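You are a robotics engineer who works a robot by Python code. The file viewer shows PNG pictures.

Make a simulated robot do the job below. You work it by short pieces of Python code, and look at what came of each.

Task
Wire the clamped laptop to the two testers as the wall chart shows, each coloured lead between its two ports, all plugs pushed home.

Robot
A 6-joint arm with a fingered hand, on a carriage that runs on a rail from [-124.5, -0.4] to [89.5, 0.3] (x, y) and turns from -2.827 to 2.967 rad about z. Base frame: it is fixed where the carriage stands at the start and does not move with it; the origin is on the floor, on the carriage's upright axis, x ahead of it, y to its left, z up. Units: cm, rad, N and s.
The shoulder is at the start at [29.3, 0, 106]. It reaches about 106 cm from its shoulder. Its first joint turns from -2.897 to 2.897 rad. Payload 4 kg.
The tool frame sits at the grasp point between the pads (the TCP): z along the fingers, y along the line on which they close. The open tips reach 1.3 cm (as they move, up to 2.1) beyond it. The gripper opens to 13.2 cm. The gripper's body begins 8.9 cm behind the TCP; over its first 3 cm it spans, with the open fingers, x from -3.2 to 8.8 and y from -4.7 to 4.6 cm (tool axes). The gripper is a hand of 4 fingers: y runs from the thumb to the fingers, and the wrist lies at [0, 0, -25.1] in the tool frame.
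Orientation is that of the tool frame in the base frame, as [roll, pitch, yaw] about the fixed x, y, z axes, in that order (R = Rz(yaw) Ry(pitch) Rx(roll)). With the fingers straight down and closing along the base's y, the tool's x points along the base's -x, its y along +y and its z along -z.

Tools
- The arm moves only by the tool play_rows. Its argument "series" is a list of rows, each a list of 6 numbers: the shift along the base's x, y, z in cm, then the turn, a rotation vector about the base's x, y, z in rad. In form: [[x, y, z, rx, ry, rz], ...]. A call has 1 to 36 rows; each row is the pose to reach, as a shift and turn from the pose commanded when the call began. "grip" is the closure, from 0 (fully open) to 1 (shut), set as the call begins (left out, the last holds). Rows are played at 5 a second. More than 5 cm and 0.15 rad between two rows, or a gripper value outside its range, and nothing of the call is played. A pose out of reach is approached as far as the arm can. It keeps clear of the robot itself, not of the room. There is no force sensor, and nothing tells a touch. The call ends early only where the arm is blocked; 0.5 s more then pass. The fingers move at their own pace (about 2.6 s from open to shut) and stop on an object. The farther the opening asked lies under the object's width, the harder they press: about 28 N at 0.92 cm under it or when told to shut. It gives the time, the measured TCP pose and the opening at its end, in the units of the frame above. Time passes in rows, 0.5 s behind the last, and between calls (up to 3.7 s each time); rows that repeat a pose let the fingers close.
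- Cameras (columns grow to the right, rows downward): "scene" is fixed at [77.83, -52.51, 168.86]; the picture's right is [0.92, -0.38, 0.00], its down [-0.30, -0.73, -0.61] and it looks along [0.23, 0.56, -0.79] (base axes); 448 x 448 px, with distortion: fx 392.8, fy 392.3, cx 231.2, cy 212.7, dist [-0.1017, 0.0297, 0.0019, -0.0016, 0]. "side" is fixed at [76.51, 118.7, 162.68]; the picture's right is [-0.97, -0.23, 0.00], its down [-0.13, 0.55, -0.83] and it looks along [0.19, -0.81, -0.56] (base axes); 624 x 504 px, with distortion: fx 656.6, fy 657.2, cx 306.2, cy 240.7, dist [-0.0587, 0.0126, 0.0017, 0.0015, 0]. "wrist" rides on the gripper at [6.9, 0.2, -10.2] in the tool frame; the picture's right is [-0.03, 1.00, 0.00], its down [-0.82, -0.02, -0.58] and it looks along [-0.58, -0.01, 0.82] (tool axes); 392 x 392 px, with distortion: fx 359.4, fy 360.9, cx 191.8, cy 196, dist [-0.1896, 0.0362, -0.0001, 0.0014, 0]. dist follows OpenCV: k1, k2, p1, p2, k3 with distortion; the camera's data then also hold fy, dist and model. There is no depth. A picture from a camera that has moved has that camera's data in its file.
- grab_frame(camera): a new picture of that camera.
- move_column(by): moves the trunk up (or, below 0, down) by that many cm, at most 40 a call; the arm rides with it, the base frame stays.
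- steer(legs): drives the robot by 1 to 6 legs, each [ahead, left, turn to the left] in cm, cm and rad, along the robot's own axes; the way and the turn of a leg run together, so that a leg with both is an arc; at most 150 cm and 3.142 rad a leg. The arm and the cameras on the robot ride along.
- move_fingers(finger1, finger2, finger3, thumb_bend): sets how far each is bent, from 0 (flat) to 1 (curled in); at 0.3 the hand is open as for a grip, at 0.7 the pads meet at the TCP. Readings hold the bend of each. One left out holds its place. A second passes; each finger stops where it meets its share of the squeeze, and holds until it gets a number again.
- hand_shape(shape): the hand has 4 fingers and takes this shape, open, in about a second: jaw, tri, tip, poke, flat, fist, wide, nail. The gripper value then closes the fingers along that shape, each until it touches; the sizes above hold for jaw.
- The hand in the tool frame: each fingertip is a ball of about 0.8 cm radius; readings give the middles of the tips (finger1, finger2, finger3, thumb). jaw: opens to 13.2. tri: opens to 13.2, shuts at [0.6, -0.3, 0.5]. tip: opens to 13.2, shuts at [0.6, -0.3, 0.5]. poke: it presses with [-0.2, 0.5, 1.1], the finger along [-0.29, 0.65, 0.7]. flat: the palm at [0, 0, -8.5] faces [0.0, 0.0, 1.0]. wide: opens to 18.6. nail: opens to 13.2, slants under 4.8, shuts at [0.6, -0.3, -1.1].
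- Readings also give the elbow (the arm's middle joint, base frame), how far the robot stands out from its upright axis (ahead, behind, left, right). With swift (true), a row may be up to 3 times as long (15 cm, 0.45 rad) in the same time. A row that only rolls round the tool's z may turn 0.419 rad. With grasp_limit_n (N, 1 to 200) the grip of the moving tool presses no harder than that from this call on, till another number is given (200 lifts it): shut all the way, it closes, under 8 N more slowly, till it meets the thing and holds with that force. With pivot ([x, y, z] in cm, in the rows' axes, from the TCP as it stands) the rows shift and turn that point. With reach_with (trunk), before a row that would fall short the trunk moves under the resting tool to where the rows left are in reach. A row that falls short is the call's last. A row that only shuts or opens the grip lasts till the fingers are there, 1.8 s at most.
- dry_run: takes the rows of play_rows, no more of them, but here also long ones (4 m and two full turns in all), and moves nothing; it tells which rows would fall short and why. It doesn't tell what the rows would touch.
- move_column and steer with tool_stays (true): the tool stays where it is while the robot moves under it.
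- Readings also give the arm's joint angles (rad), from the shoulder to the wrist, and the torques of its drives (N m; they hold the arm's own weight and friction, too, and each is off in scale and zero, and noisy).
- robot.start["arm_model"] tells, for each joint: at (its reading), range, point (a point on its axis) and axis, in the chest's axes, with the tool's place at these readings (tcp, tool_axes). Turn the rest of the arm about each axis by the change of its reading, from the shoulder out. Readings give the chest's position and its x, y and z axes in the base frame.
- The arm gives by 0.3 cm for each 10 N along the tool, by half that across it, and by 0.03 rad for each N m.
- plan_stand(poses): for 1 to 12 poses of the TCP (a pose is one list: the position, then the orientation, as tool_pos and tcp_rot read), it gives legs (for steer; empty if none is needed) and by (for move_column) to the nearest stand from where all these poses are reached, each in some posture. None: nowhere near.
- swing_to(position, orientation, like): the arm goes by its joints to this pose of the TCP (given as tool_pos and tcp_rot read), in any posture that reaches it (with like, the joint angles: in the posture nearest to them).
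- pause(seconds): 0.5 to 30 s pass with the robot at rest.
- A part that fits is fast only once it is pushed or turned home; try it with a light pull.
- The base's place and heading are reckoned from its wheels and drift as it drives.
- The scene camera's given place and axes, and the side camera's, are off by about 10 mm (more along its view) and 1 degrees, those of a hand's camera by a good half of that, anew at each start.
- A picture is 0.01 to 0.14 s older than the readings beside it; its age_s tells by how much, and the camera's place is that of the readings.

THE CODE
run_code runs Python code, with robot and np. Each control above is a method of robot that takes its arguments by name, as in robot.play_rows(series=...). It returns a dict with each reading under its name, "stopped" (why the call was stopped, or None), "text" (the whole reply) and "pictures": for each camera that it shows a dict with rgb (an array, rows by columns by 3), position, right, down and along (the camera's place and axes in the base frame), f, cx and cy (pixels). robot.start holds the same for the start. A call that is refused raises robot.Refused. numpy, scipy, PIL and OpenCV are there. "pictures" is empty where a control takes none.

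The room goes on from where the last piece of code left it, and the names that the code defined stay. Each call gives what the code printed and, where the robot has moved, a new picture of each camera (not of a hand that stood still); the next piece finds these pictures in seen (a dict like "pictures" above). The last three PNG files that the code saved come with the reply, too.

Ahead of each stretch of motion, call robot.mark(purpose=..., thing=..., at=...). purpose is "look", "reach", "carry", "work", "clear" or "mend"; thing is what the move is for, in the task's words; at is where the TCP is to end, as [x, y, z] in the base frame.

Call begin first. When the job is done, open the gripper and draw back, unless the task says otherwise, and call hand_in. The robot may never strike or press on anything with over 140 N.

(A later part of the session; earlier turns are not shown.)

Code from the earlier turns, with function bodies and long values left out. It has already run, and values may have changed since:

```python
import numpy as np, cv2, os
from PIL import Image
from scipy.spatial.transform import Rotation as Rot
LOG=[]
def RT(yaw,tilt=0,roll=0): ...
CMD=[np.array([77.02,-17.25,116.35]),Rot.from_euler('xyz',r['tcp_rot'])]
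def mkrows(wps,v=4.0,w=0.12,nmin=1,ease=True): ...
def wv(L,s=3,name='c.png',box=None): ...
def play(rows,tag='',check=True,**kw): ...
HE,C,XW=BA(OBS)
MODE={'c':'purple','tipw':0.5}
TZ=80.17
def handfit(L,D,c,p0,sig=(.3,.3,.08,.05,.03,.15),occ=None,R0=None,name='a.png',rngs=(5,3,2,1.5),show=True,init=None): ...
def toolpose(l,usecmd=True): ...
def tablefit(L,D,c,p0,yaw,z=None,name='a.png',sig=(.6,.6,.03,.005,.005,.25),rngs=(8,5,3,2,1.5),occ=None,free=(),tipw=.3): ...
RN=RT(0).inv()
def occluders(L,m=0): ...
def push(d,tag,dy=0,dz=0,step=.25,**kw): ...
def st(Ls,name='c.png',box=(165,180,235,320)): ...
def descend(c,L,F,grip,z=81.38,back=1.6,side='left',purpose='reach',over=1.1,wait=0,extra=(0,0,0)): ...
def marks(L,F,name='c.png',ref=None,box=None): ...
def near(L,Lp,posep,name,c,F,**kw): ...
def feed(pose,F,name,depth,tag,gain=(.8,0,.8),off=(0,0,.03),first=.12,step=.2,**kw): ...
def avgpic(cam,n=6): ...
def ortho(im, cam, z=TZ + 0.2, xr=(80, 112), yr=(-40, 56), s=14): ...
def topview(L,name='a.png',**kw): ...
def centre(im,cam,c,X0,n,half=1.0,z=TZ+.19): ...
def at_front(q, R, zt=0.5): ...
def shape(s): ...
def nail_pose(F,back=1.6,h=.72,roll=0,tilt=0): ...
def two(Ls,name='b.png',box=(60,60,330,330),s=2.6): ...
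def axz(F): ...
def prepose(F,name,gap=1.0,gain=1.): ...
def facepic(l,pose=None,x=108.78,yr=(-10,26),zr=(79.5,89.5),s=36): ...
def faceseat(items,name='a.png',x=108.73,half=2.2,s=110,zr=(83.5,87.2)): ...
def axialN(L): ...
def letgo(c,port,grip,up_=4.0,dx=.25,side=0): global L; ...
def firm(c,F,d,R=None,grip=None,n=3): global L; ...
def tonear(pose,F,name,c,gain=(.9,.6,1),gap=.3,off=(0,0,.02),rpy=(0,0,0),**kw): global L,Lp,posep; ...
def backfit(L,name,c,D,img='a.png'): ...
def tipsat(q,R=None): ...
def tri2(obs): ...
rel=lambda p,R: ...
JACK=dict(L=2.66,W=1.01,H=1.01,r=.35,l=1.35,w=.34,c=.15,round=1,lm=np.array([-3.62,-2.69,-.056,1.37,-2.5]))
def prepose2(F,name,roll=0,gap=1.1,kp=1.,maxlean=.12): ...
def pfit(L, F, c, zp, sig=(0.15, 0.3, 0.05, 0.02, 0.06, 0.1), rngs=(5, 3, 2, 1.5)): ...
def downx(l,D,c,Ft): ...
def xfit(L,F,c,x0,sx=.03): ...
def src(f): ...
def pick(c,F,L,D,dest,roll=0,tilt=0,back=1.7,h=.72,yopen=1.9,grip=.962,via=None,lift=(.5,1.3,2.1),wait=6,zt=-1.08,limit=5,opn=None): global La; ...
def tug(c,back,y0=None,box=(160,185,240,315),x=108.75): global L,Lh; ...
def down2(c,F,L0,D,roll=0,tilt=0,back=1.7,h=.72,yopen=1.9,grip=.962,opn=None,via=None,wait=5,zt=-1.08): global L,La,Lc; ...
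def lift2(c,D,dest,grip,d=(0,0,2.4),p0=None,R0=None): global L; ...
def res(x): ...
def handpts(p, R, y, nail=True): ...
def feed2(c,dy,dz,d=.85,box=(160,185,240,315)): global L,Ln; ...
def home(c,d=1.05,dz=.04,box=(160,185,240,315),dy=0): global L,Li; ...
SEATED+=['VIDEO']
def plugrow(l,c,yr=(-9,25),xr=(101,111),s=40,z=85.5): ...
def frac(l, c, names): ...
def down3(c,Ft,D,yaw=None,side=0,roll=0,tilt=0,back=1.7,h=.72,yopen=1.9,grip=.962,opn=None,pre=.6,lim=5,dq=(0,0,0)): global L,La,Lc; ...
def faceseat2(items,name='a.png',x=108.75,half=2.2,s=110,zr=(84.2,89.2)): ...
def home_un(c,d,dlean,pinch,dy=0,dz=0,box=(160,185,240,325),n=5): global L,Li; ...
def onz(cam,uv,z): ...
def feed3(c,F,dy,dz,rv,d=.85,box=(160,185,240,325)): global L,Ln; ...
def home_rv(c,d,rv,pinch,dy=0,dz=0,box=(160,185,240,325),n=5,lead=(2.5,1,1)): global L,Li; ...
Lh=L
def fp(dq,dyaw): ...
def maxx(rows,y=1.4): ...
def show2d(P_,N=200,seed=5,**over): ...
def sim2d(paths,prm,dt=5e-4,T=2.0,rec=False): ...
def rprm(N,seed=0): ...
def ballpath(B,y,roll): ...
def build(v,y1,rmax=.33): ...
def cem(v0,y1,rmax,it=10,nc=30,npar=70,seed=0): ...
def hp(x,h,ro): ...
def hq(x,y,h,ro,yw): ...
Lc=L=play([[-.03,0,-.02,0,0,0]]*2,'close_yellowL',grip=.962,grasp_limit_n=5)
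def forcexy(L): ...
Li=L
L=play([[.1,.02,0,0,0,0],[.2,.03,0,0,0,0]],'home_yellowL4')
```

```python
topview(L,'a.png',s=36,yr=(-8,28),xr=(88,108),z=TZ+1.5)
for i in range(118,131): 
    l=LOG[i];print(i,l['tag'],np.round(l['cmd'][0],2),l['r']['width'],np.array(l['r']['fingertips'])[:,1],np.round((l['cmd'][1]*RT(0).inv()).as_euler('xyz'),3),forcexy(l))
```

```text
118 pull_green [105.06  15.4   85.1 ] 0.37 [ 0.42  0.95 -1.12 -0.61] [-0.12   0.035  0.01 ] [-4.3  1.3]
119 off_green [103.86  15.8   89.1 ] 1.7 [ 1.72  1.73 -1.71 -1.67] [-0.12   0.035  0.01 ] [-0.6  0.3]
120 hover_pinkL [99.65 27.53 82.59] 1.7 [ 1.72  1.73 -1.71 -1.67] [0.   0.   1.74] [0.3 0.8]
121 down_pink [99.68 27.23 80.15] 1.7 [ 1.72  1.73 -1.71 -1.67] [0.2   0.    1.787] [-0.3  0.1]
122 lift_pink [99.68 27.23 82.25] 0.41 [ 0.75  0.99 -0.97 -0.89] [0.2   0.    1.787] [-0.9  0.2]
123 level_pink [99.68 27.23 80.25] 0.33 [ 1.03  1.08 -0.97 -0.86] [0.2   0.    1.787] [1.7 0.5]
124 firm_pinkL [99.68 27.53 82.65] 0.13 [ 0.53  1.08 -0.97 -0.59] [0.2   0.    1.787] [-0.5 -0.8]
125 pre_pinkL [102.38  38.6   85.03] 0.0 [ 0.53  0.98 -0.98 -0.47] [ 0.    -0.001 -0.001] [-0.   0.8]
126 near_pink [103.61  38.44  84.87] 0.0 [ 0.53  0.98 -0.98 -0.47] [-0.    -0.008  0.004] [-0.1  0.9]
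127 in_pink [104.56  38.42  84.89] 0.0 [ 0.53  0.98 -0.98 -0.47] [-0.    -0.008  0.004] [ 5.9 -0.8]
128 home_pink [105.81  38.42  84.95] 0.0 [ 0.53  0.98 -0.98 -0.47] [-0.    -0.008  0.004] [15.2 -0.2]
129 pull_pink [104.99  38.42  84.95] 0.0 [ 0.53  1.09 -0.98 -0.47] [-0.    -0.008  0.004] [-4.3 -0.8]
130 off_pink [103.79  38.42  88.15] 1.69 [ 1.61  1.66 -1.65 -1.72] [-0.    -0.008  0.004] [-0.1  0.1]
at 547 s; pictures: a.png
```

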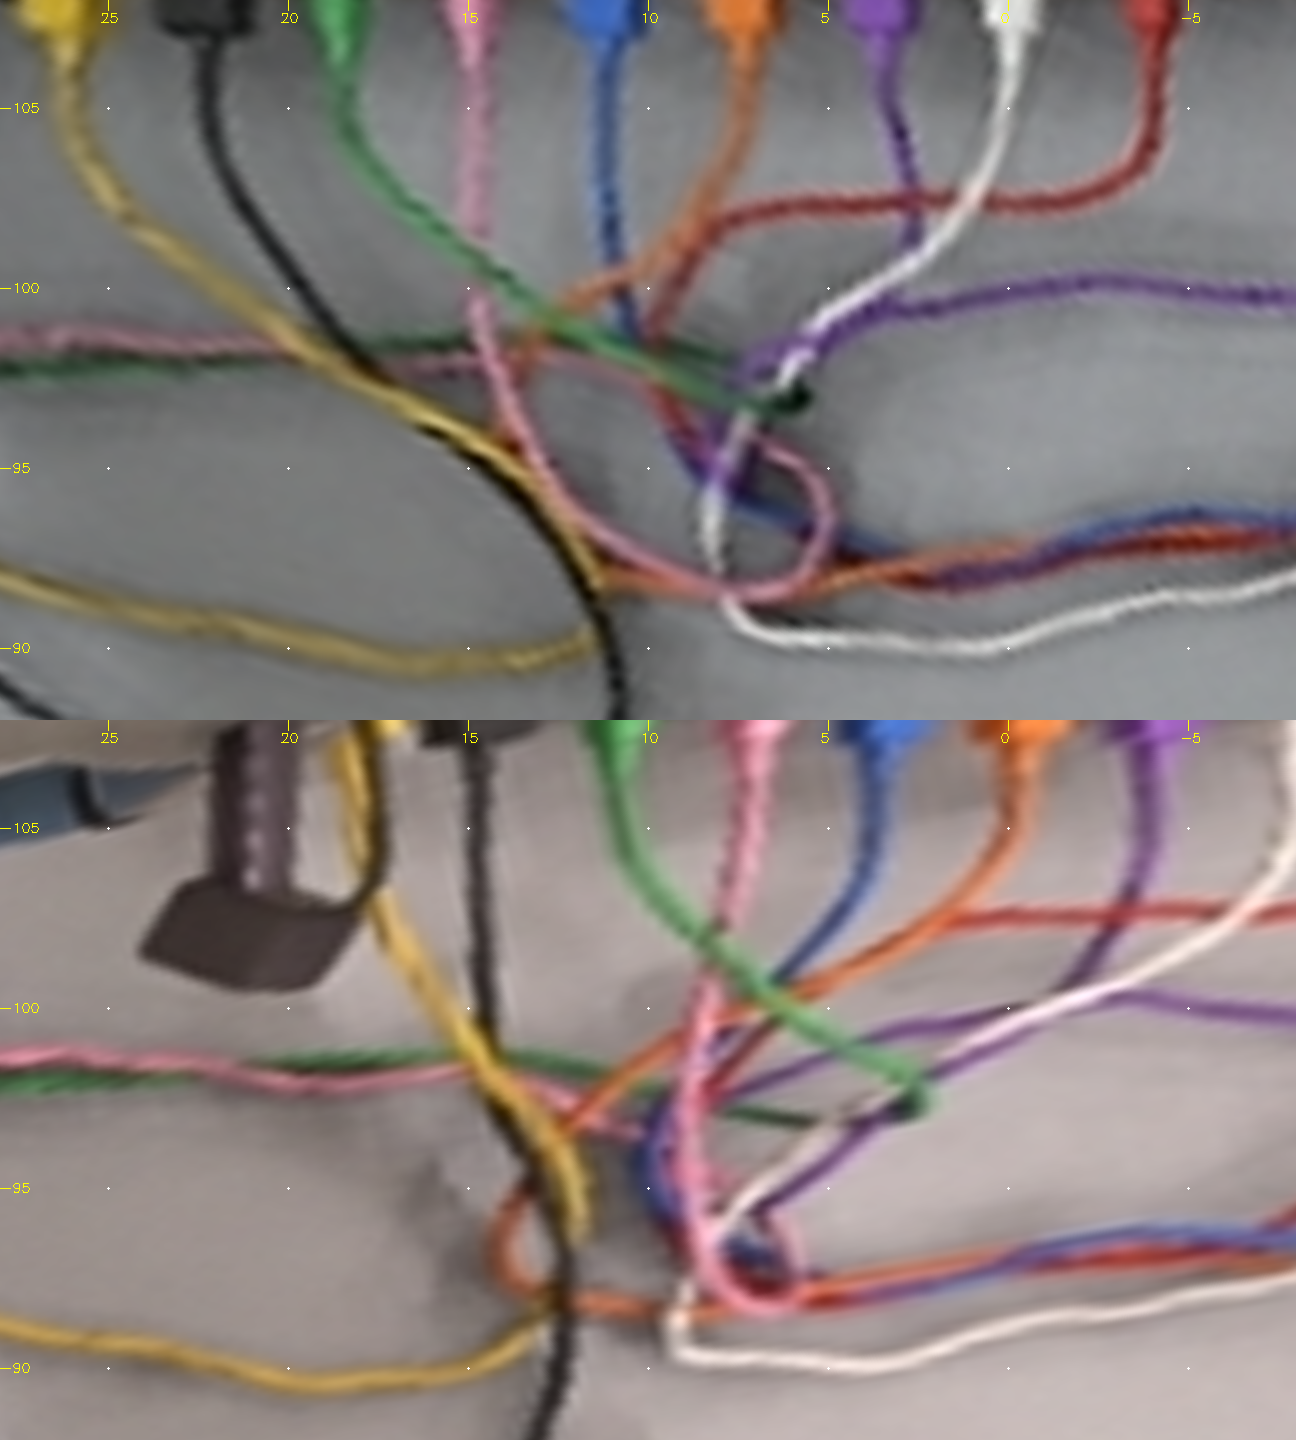

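```python
for i in list(range(96,126))+list(range(181,190)):
    l=LOG[i];p_,R_=toolpose(l);yw=(R_*RT(0).inv()).as_euler('xyz')[2];ft=np.array(l['r']['fingertips']);e_=(Rot.from_euler('z',-yw)*R_*RT(0).inv()).as_euler('xyz')
    print(i,l['tag'],l['r']['width'],ft[:,1],'h front %.2f rear %.2f'%((p_+R_.apply([-1.8,0,-1.08]))[2]-TZ,(p_+R_.apply([1.8,0,-1.08]))[2]-TZ),'roll %.3f lean %.3f'%(e_[0],e_[1]),forcexy(l))
T_=[cv2.resize(LOG[i]['p']['wrist']['rgb'][100:330,130:280],None,fx=2.3,fy=2.3,interpolation=cv2.INTER_CUBIC) for i in(112,113,114,115,122,123,124,126)]
Image.fromarray(np.vstack([np.hstack(T_[:4]),np.hstack(T_[4:])])).save('a.png')
```

```text
96 slide_pinkR 0.4 [ 1.    1.05 -0.92 -0.99] h front 0.86 rear 0.85 roll 0.003 lean -0.004 [0.5 0.6]
97 hover_pinkR2 1.63 [ 1.53  1.68 -1.62 -1.54] h front 3.45 rear 3.43 roll 0.005 lean -0.004 [1.  0.5]
98 down_pink 1.63 [ 1.53  1.68 -1.62 -1.54] h front 0.75 rear 0.73 roll 0.003 lean -0.005 [ 0.4 -0.3]
99 lift_pink 0.31 [ 0.8   1.16 -1.03 -0.88] h front 2.34 rear 2.33 roll 0.004 lean -0.004 [-0.1 -0. ]
100 firm_pink 0.01 [ 0.63  1.06 -1.05 -0.61] h front 3.14 rear 3.12 roll 0.004 lean -0.005 [-0.5 -0.1]
101 over_pinkR 0.01 [ 0.63  1.06 -1.05 -0.61] h front 8.85 rear 9.06 roll -0.327 lean 0.057 [-0.2 -1.1]
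102 pre_pinkR 0.01 [ 0.63  1.06 -1.05 -0.61] h front 5.40 rear 5.65 roll -0.332 lean 0.071 [-0.8  0.3]
103 near_pink 0.01 [ 0.63  1.06 -1.05 -0.61] h front 5.32 rear 5.57 roll -0.331 lean 0.070 [-0.8 -0.3]
104 in_pink 0.01 [ 0.63  0.99 -1.17 -0.61] h front 5.32 rear 5.57 roll -0.332 lean 0.070 [2.4 0.2]
105 home_pink 0.01 [ 0.63  1.1  -0.99 -0.61] h front 5.23 rear 5.49 roll -0.334 lean 0.073 [10.5  1.1]
106 home_pink 0.01 [ 0.63  1.1  -0.99 -0.61] h front 5.31 rear 5.59 roll -0.330 lean 0.077 [15.6 -3.2]
107 pull_pink 0.01 [ 0.63  1.1  -0.99 -0.61] h front 5.39 rear 5.65 roll -0.326 lean 0.071 [-2.8 -0.6]
108 off_pink 1.87 [ 1.63  1.74 -1.79 -1.67] h front 9.48 rear 9.74 roll -0.327 lean 0.070 [-1.3  0.1]
109 hover_greenR 1.41 [ 1.51  1.59 -1.44 -1.47] h front 3.51 rear 3.49 roll 0.000 lean -0.005 [0.5 0.2]
110 down_green 1.57 [ 1.6   1.59 -1.7  -1.65] h front 1.05 rear 1.06 roll 0.223 lean 0.001 [ 0.9 -0.9]
111 lift_green 0.64 [ 0.72  1.1  -1.02 -0.8 ] h front 3.19 rear 3.20 roll 0.224 lean 0.001 [ 0.8 -0. ]
112 firm_green 0.38 [ 0.42  0.95 -1.17 -0.64] h front 3.73 rear 3.73 roll 0.085 lean 0.002 [ 0.6 -0.6]
113 over_greenR 0.38 [ 0.42  0.95 -1.17 -0.61] h front 9.25 rear 9.27 roll -0.119 lean 0.006 [ 0.2 -0.3]
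114 pre_greenR 0.38 [ 0.42  0.95 -1.17 -0.61] h front 5.85 rear 5.94 roll -0.119 lean 0.025 [ 0.5 -0.8]
115 near_green 0.38 [ 0.42  0.95 -1.17 -0.61] h front 5.81 rear 5.94 roll -0.116 lean 0.034 [-0.5  1. ]
116 in_green 0.38 [ 0.42  0.95 -1.17 -0.61] h front 5.97 rear 6.09 roll -0.116 lean 0.033 [ 2.1 -0.6]
117 home_green 0.38 [ 0.42  0.95 -1.17 -0.61] h front 5.95 rear 6.08 roll -0.118 lean 0.036 [11.6  0.6]
118 pull_green 0.37 [ 0.42  0.95 -1.12 -0.61] h front 5.91 rear 6.03 roll -0.116 lean 0.032 [-4.3  1.3]
119 off_green 1.7 [ 1.72  1.73 -1.71 -1.67] h front 9.86 rear 9.98 roll -0.116 lean 0.033 [-0.6  0.3]
120 hover_pinkL 1.7 [ 1.72  1.73 -1.71 -1.67] h front 3.46 rear 3.47 roll 0.004 lean 0.003 [0.3 0.8]
121 down_pink 1.7 [ 1.72  1.73 -1.71 -1.67] h front 1.02 rear 1.01 roll 0.201 lean -0.002 [-0.3  0.1]
122 lift_pink 0.41 [ 0.75  0.99 -0.97 -0.89] h front 3.10 rear 3.09 roll 0.201 lean -0.002 [-0.9  0.2]
123 level_pink 0.33 [ 1.03  1.08 -0.97 -0.86] h front 1.28 rear 1.26 roll 0.201 lean -0.004 [1.7 0.5]
124 firm_pinkL 0.13 [ 0.53  1.08 -0.97 -0.59] h front 3.48 rear 3.47 roll 0.201 lean -0.002 [-0.5 -0.8]
125 pre_pinkL 0.0 [ 0.53  0.98 -0.98 -0.47] h front 5.99 rear 5.99 roll -0.001 lean 0.001 [-0.   0.8]
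181 hover_red2 2.1 [ 1.85  1.87 -1.75 -1.89] h front 3.56 rear 3.54 roll -0.166 lean -0.004 [0.4 0.8]
182 down_red 2.1 [ 1.85  1.87 -1.75 -1.89] h front 1.14 rear 1.13 roll -0.166 lean -0.004 [-0.2 -0.3]
183 close_red 0.06 [ 0.49  1.18 -1.21 -0.79] h front 1.03 rear 1.02 roll -0.165 lean -0.004 [-0.7 -0.6]
184 lift_red 0.02 [ 0.45  1.18 -1.08 -0.69] h front 3.57 rear 3.56 roll -0.165 lean -0.004 [-0.2  1.5]
185 pre_red2 0.02 [ 0.44  1.18 -1.08 -0.69] h front 5.40 rear 5.52 roll -0.030 lean 0.035 [0.2 0. ]
186 near_red 0.02 [ 0.44  1.18 -1.08 -0.69] h front 5.44 rear 5.81 roll -0.025 lean 0.103 [0.  0.1]
187 in_red2 0.02 [ 0.44  1.18 -1.18 -0.69] h front 5.64 rear 6.01 roll -0.025 lean 0.103 [ 1.8 -0.2]
188 home_red2 0.02 [ 0.44  1.18 -1.18 -0.69] h front 5.52 rear 5.72 roll -0.029 lean 0.058 [10.1  2. ]
189 pull_red 0.02 [ 0.44  1.18 -1.18 -0.69] h front 5.66 rear 5.82 roll -0.026 lean 0.046 [-6.4  0.2]
at 547 s; pictures: a.png
```

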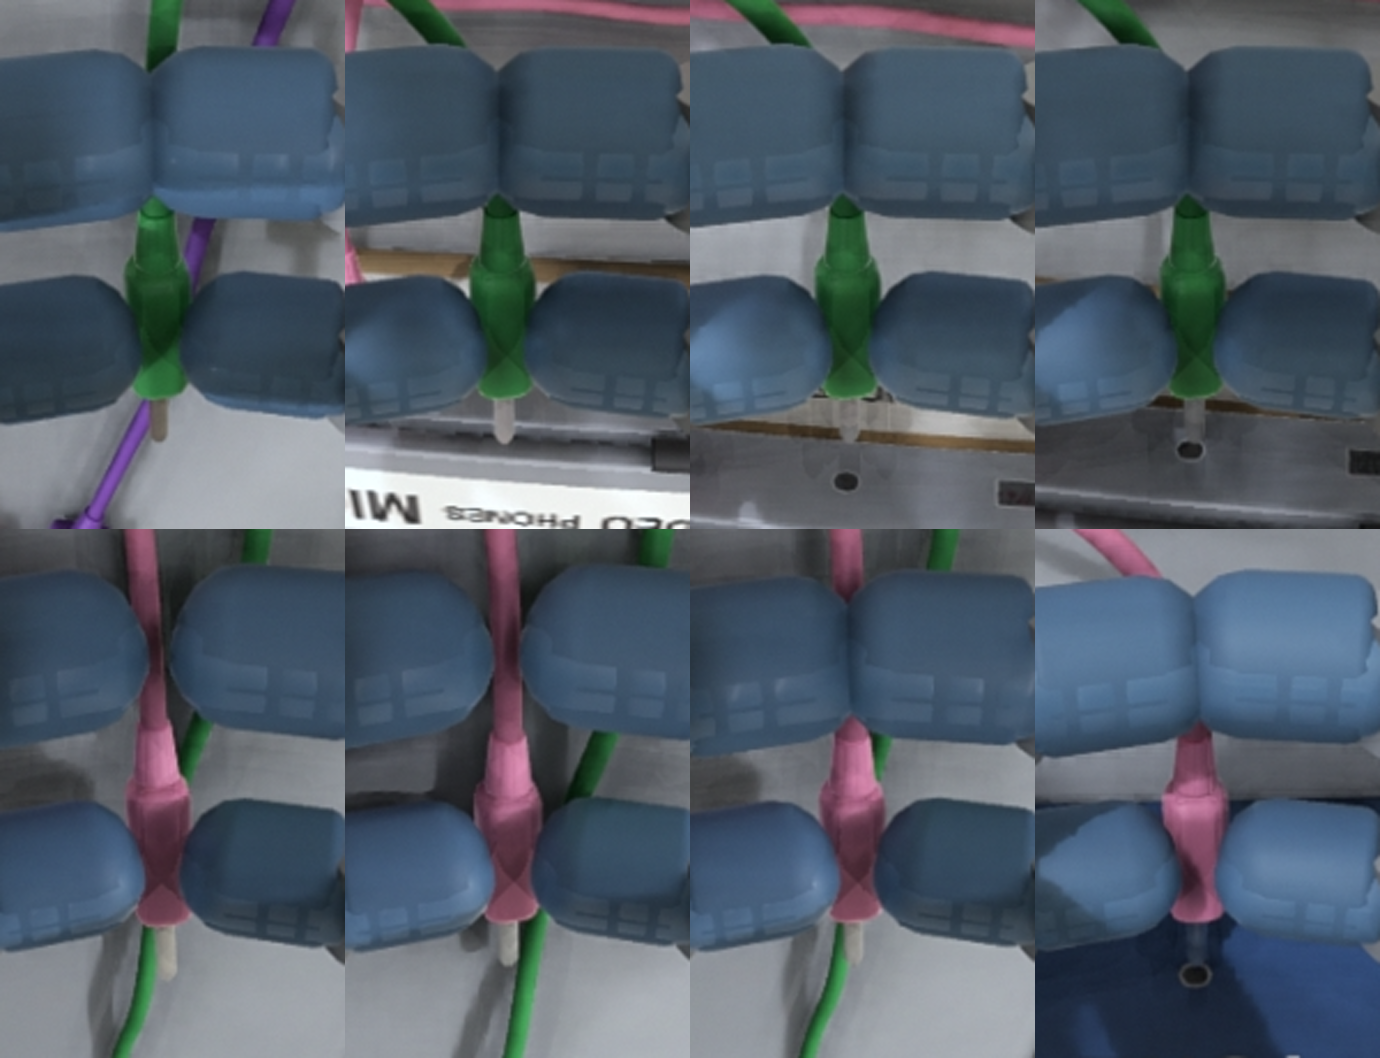

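```python
yaw=1.63;R=RT(yaw);g=at_front([97.12,48.2,TZ+3.5],R,-1.08)
robot.mark(purpose='reach',thing='green lead, loose plug (for LISTEN)',at=at_front([97.12,48.2,TZ+.95],R,-1.08).tolist())
wps=[(np.array([99.8,45.6,87.8]),RT(.6)),(np.array([97.7,46.5,85.4]),RT(1.3)),(g,R)]
rows=mkrows(wps,3.0,.14);print(len(rows),maxx(rows,1.7))
L=play(rows,'hover_greenL')
Ft=tablefit(L,JACK,'green',[97.02,49.9],yaw);wv(L)
```

```text
14 [105.2 105.  104.7 104.5 104.3 104.2 104.  103.9 103.7 103.4 103.1 102.8 102.5 102.6]
{'stopped': None, 'time': 550.0, 'tool_pos': [97.21, 46.39, 82.62], 'tcp_rot': [3.139, 0.0, -1.509], 'width': 1.75, 'bend': [0.7, 0.7, 0.7, 0.55], 'fingertips': [[1.8, 1.67, -0.99], [-1.84, 1.73, -0.99], [-1.77, -1.75, -1.09], [1.91, -1.58, -1.12]], 'joint angles': [-0.799, 0.857, 0.0, 1.473, 0.003, 0.815, -2.405], 'joint torques': [-0.47, -25.86, -0.37, -10.44, 0.03, -0.16, 0.02]}
cmd [97.227 46.403 82.59 ] meas-cmd [-0.017 -0.013  0.03 ] [-0.0, 0.003, 0.003] log 263
{'L': 2.66, 'W': 1.01, 'H': 1.01, 'r': 0.35, 'l': 1.35, 'w': 0.34, 'c': 0.15, 'round': 1.0} p [97.18  49.673 80.683] rpy [-0.    -0.     1.586] sd [0.034 0.014 0.03  0.005 0.005 0.009] rms 0.16
at 550 s; pictures: scene, wrist, side, a.png, c.png
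```

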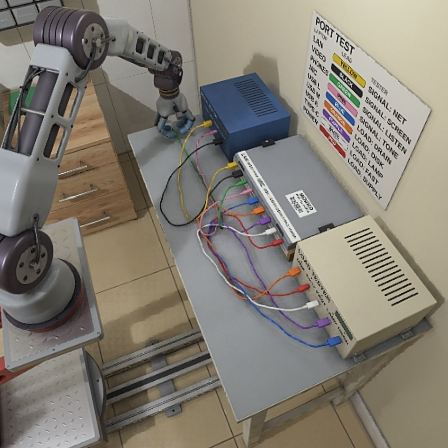

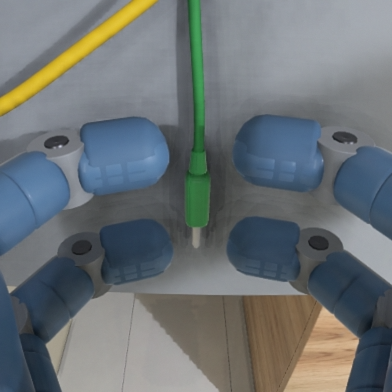

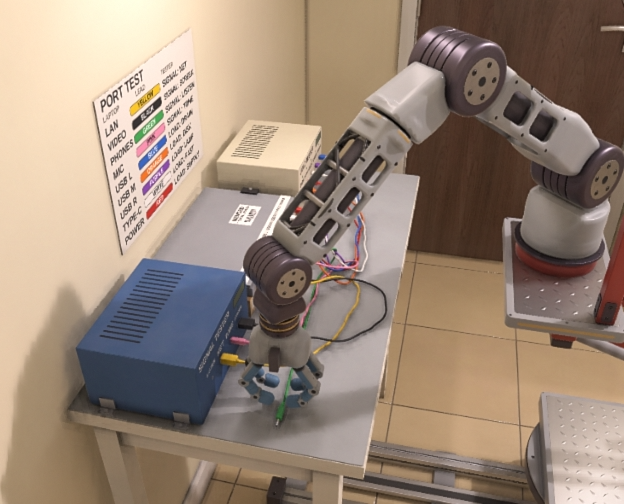

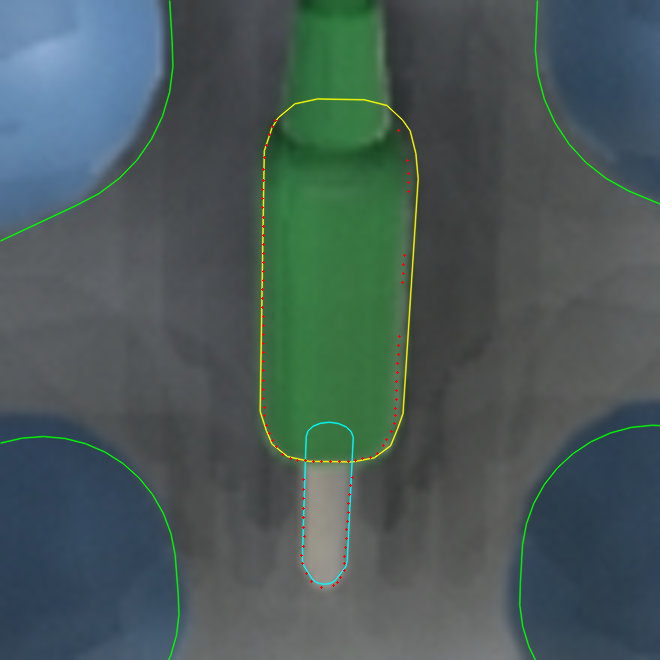

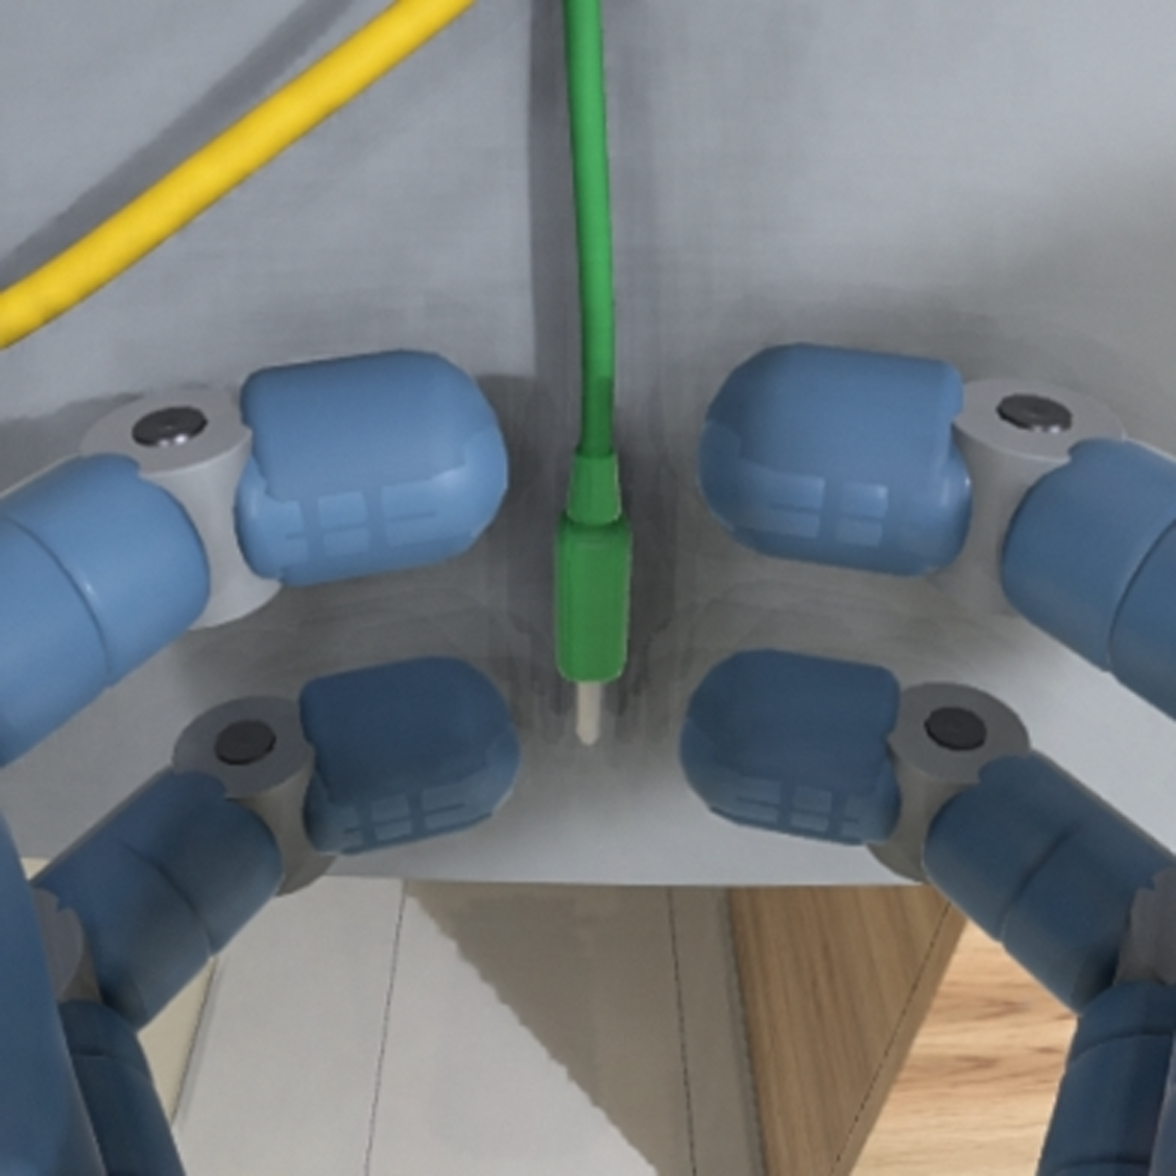

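```python
F=down3('green',Ft,JACK,yaw=1.59,back=1.75,h=.93,yopen=1.7,grip=.962)
p_,R_=toolpose(L);print('h',(p_+R_.apply([-1.8,0,-1.08]))[2]-TZ)
```

```text
{'stopped': None, 'time': 551.3, 'tool_pos': [97.16, 46.18, 79.95], 'tcp_rot': [3.138, 0.0, -1.545], 'width': 1.75, 'bend': [0.7, 0.7, 0.7, 0.55], 'fingertips': [[1.8, 1.67, -0.99], [-1.84, 1.73, -0.99], [-1.77, -1.75, -1.09], [1.91, -1.58, -1.12]], 'joint angles': [-0.796, 0.892, 0.0, 1.484, 0.003, 0.77, -2.372], 'joint torques': [-0.2, -25.45, -0.47, -10.04, 0.02, -0.13, 0.02]}
cmd [97.215 46.095 79.99 ] meas-cmd [-0.055  0.085 -0.04 ] [-0.0, 0.004, 0.007] log 264
{'stopped': None, 'time': 552.5, 'tool_pos': [97.16, 46.18, 79.95], 'tcp_rot': [3.138, 0.0, -1.545], 'width': 0.69, 'bend': [0.76, 0.73, 0.73, 0.88], 'fingertips': [[1.78, 0.73, -1.36], [-1.85, 1.13, -1.13], [-1.75, -1.07, -1.15], [1.86, -1.0, -1.36]], 'joint angles': [-0.796, 0.892, 0.0, 1.484, 0.003, 0.77, -2.372], 'joint torques': [-0.15, -25.43, -0.13, -10.62, 0.0, -0.1, 0.0]}
cmd [97.215 46.095 79.97 ] meas-cmd [-0.055  0.085 -0.02 ] [-0.0, 0.004, 0.007] log 265
in hand p [-3.622 -0.06  -0.652] rpy(level hand) [ 0.011  0.003 -0.006] sd [0.082 0.031 0.069 0.087 0.029 0.02 ] rms 0.15
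axis z -0.6578574070382226
h 0.9206071693685942
at 553 s; pictures: scene, wrist, side, b.png, a.png
```

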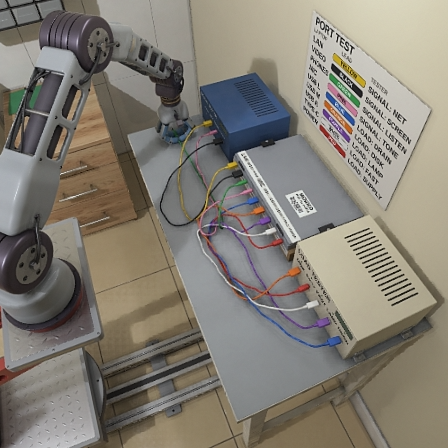

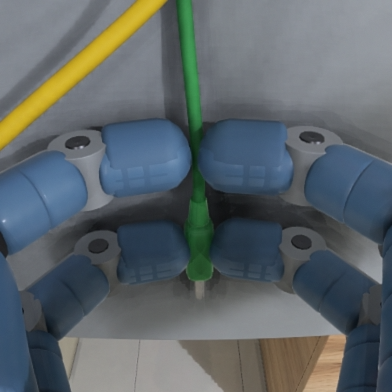

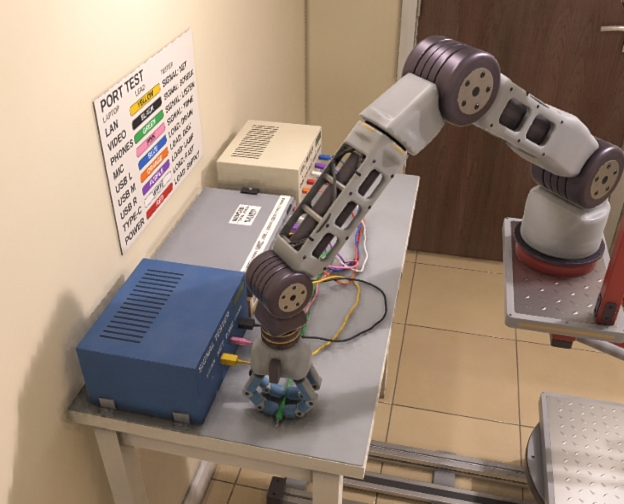

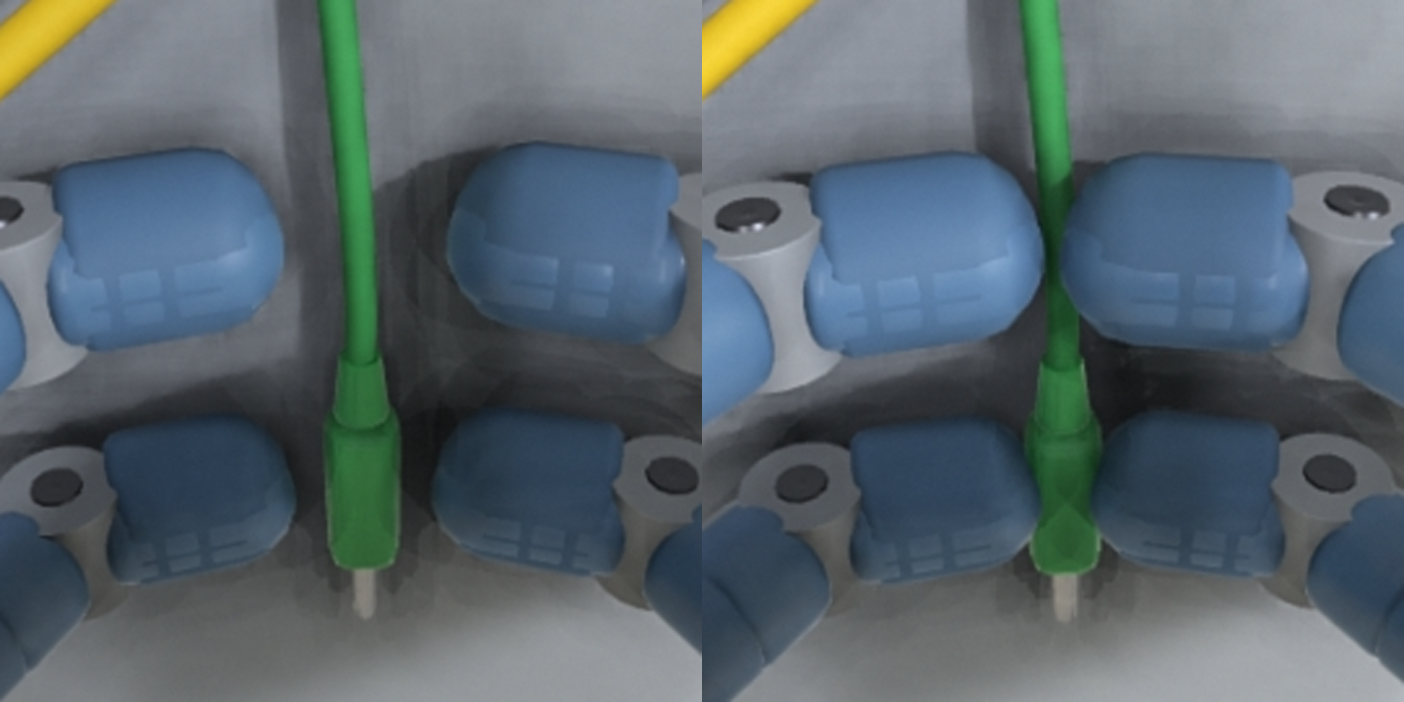

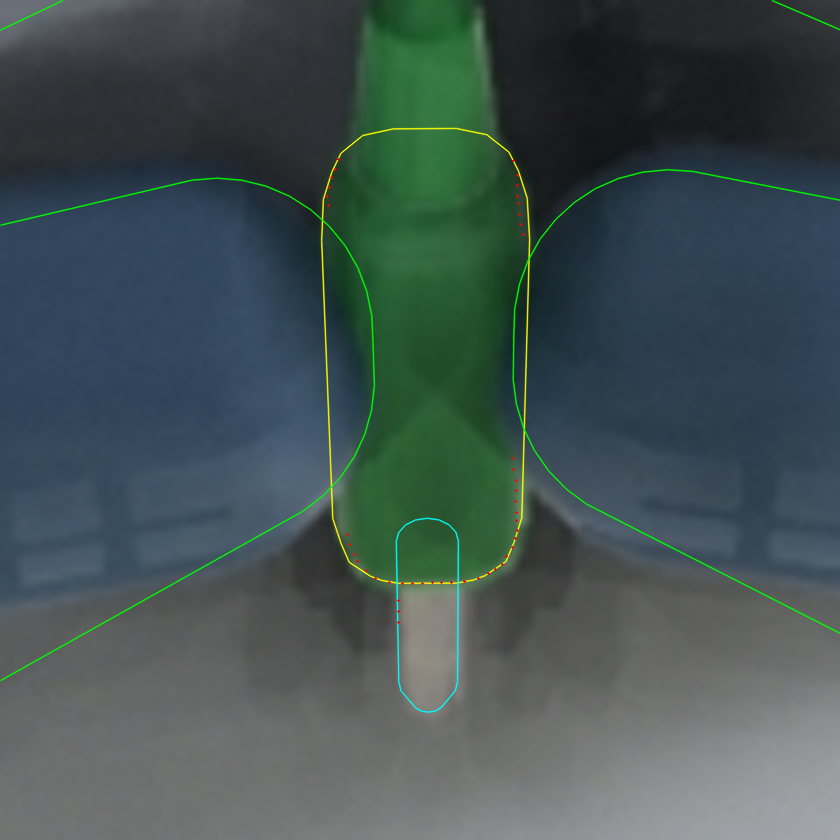

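```python
F0=F
F=lift2('green',JACK,'LISTEN',1.0,d=(.6,0,2.5),p0=F0['p'],R0=F0['R']);marks(L,F,ref=Lc);print(forcexy(L))
```

```text
{'stopped': None, 'time': 554.2, 'tool_pos': [97.74, 46.07, 82.52], 'tcp_rot': [3.139, 0.0, -1.548], 'width': 0.02, 'bend': [0.75, 0.74, 0.74, 0.63], 'fingertips': [[1.82, 0.6, -1.04], [-1.81, 0.98, -1.08], [-1.75, -1.07, -1.15], [1.91, -0.64, -0.92]], 'joint angles': [-0.789, 0.859, 0.0, 1.47, 0.003, 0.815, -2.377], 'joint torques': [-0.31, -24.81, -0.08, -11.23, 0.03, -0.05, 0.08]}
cmd [97.815 46.095 82.47 ] meas-cmd [-0.075 -0.025  0.05 ] [-0.0, 0.003, 0.004] log 266
in hand p [-3.637 -0.047 -0.813] rpy(level hand) [ 0.019  0.012 -0.013] sd [0.058 0.03  0.058 0.086 0.063 0.022] rms 0.17
axis z -0.8351524267927831
model marks [205.689 230.183 284.382 301.672 219.731]
[-0.2  0.5]
at 554 s; pictures: scene, wrist, side, b.png, a.png, c.png
```

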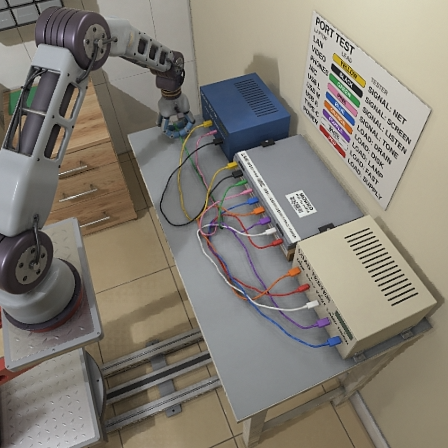

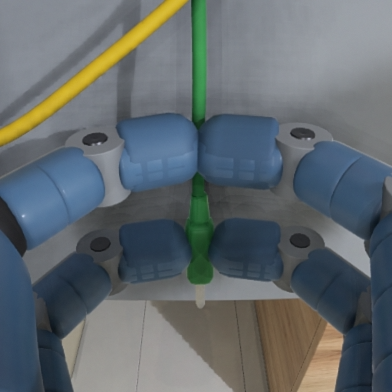

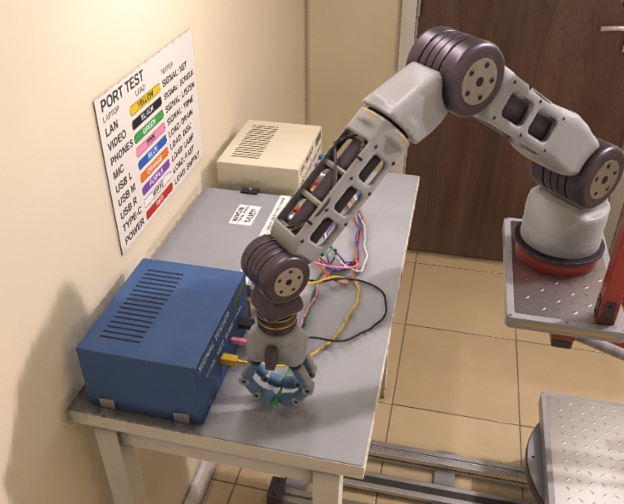

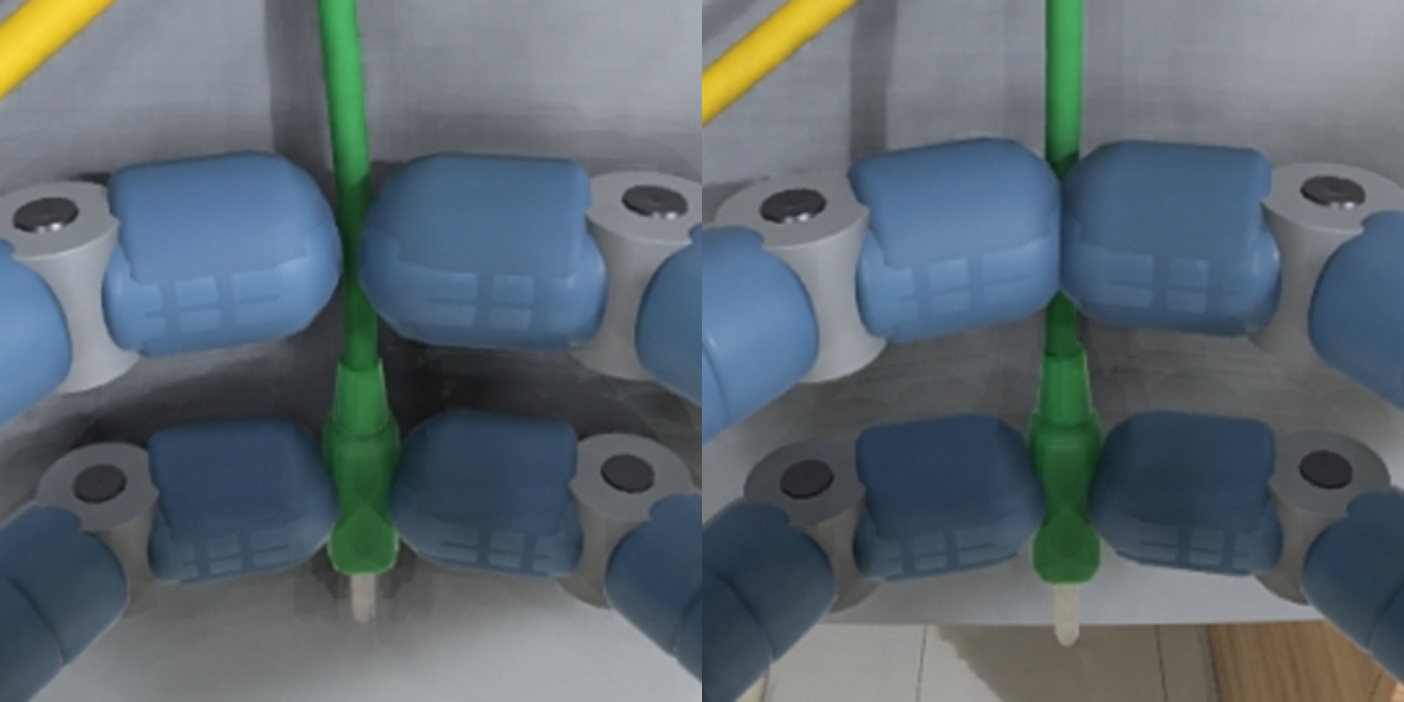

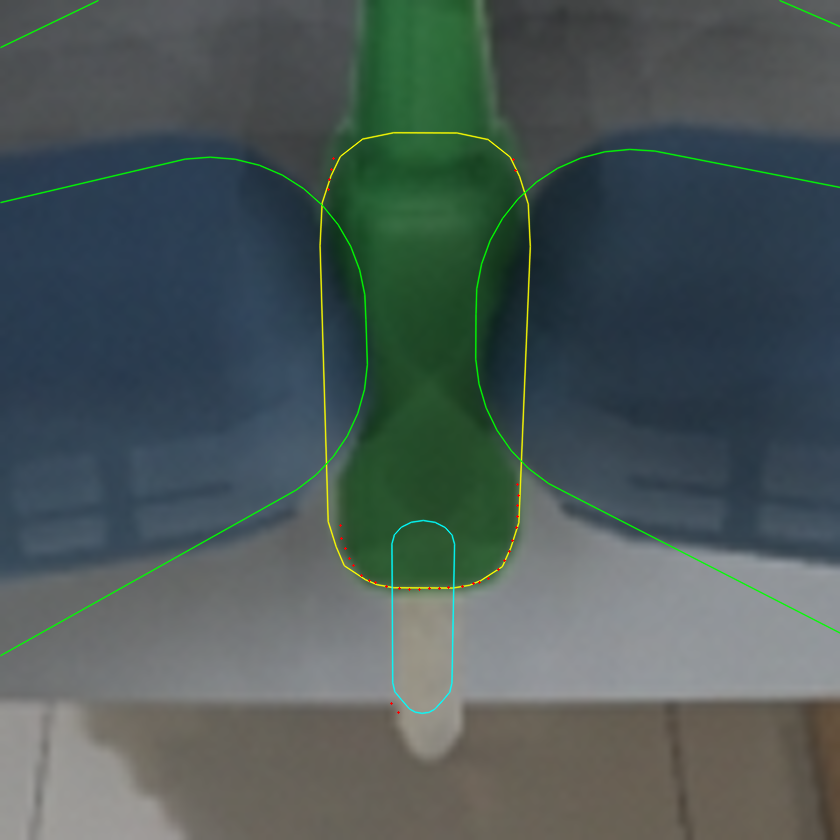

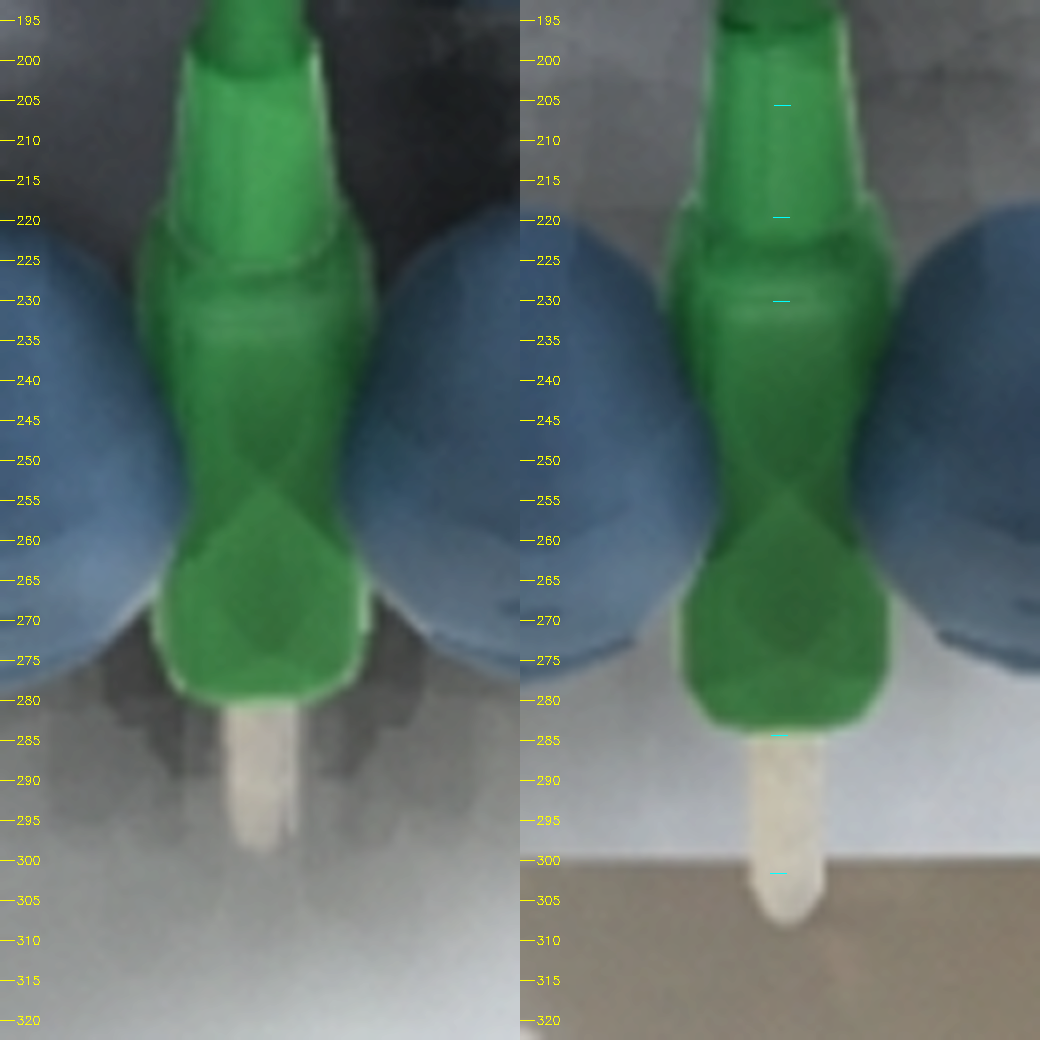

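```python
MODE['tipw']=.6
F=handfit(L,JACK,'green',[-3.6,-.05,-.92],sig=(.05,.2,.06,.1,.1,.1),occ=occluders(L),R0=RN*Rot.from_euler('y',-.15),rngs=(4,3,2,1.5));print(axz(F));marks(L,F,ref=Lc)
faceseat2([(262,43.6)],name='b.png',x=108.67,zr=(84,94),s=60,half=5)
print({k:v for k,v in XW.items() if 'sig' in k.lower()})
```

```text
in hand p [-3.609 -0.009 -0.928] rpy(level hand) [-0.001 -0.182 -0.011] sd [0.037 0.011 0.042 0.084 0.023 0.008] rms 0.18
-0.5955696932752392
model marks [194.306 220.919 284.517 308.147 215.29 ]
{'sigBotFL': array([108.636,  53.315,  80.228]), 'sigBotFR': array([108.779,  28.59 ,  80.254]), 'sigTopBL': array([128.448,  53.453,  92.461]), 'sigTopFL': array([108.66 ,  53.321,  92.362]), 'sigTopFR': array([108.588,  28.643,  92.54 ])}
at 554 s; pictures: a.png, c.png, b.png
```

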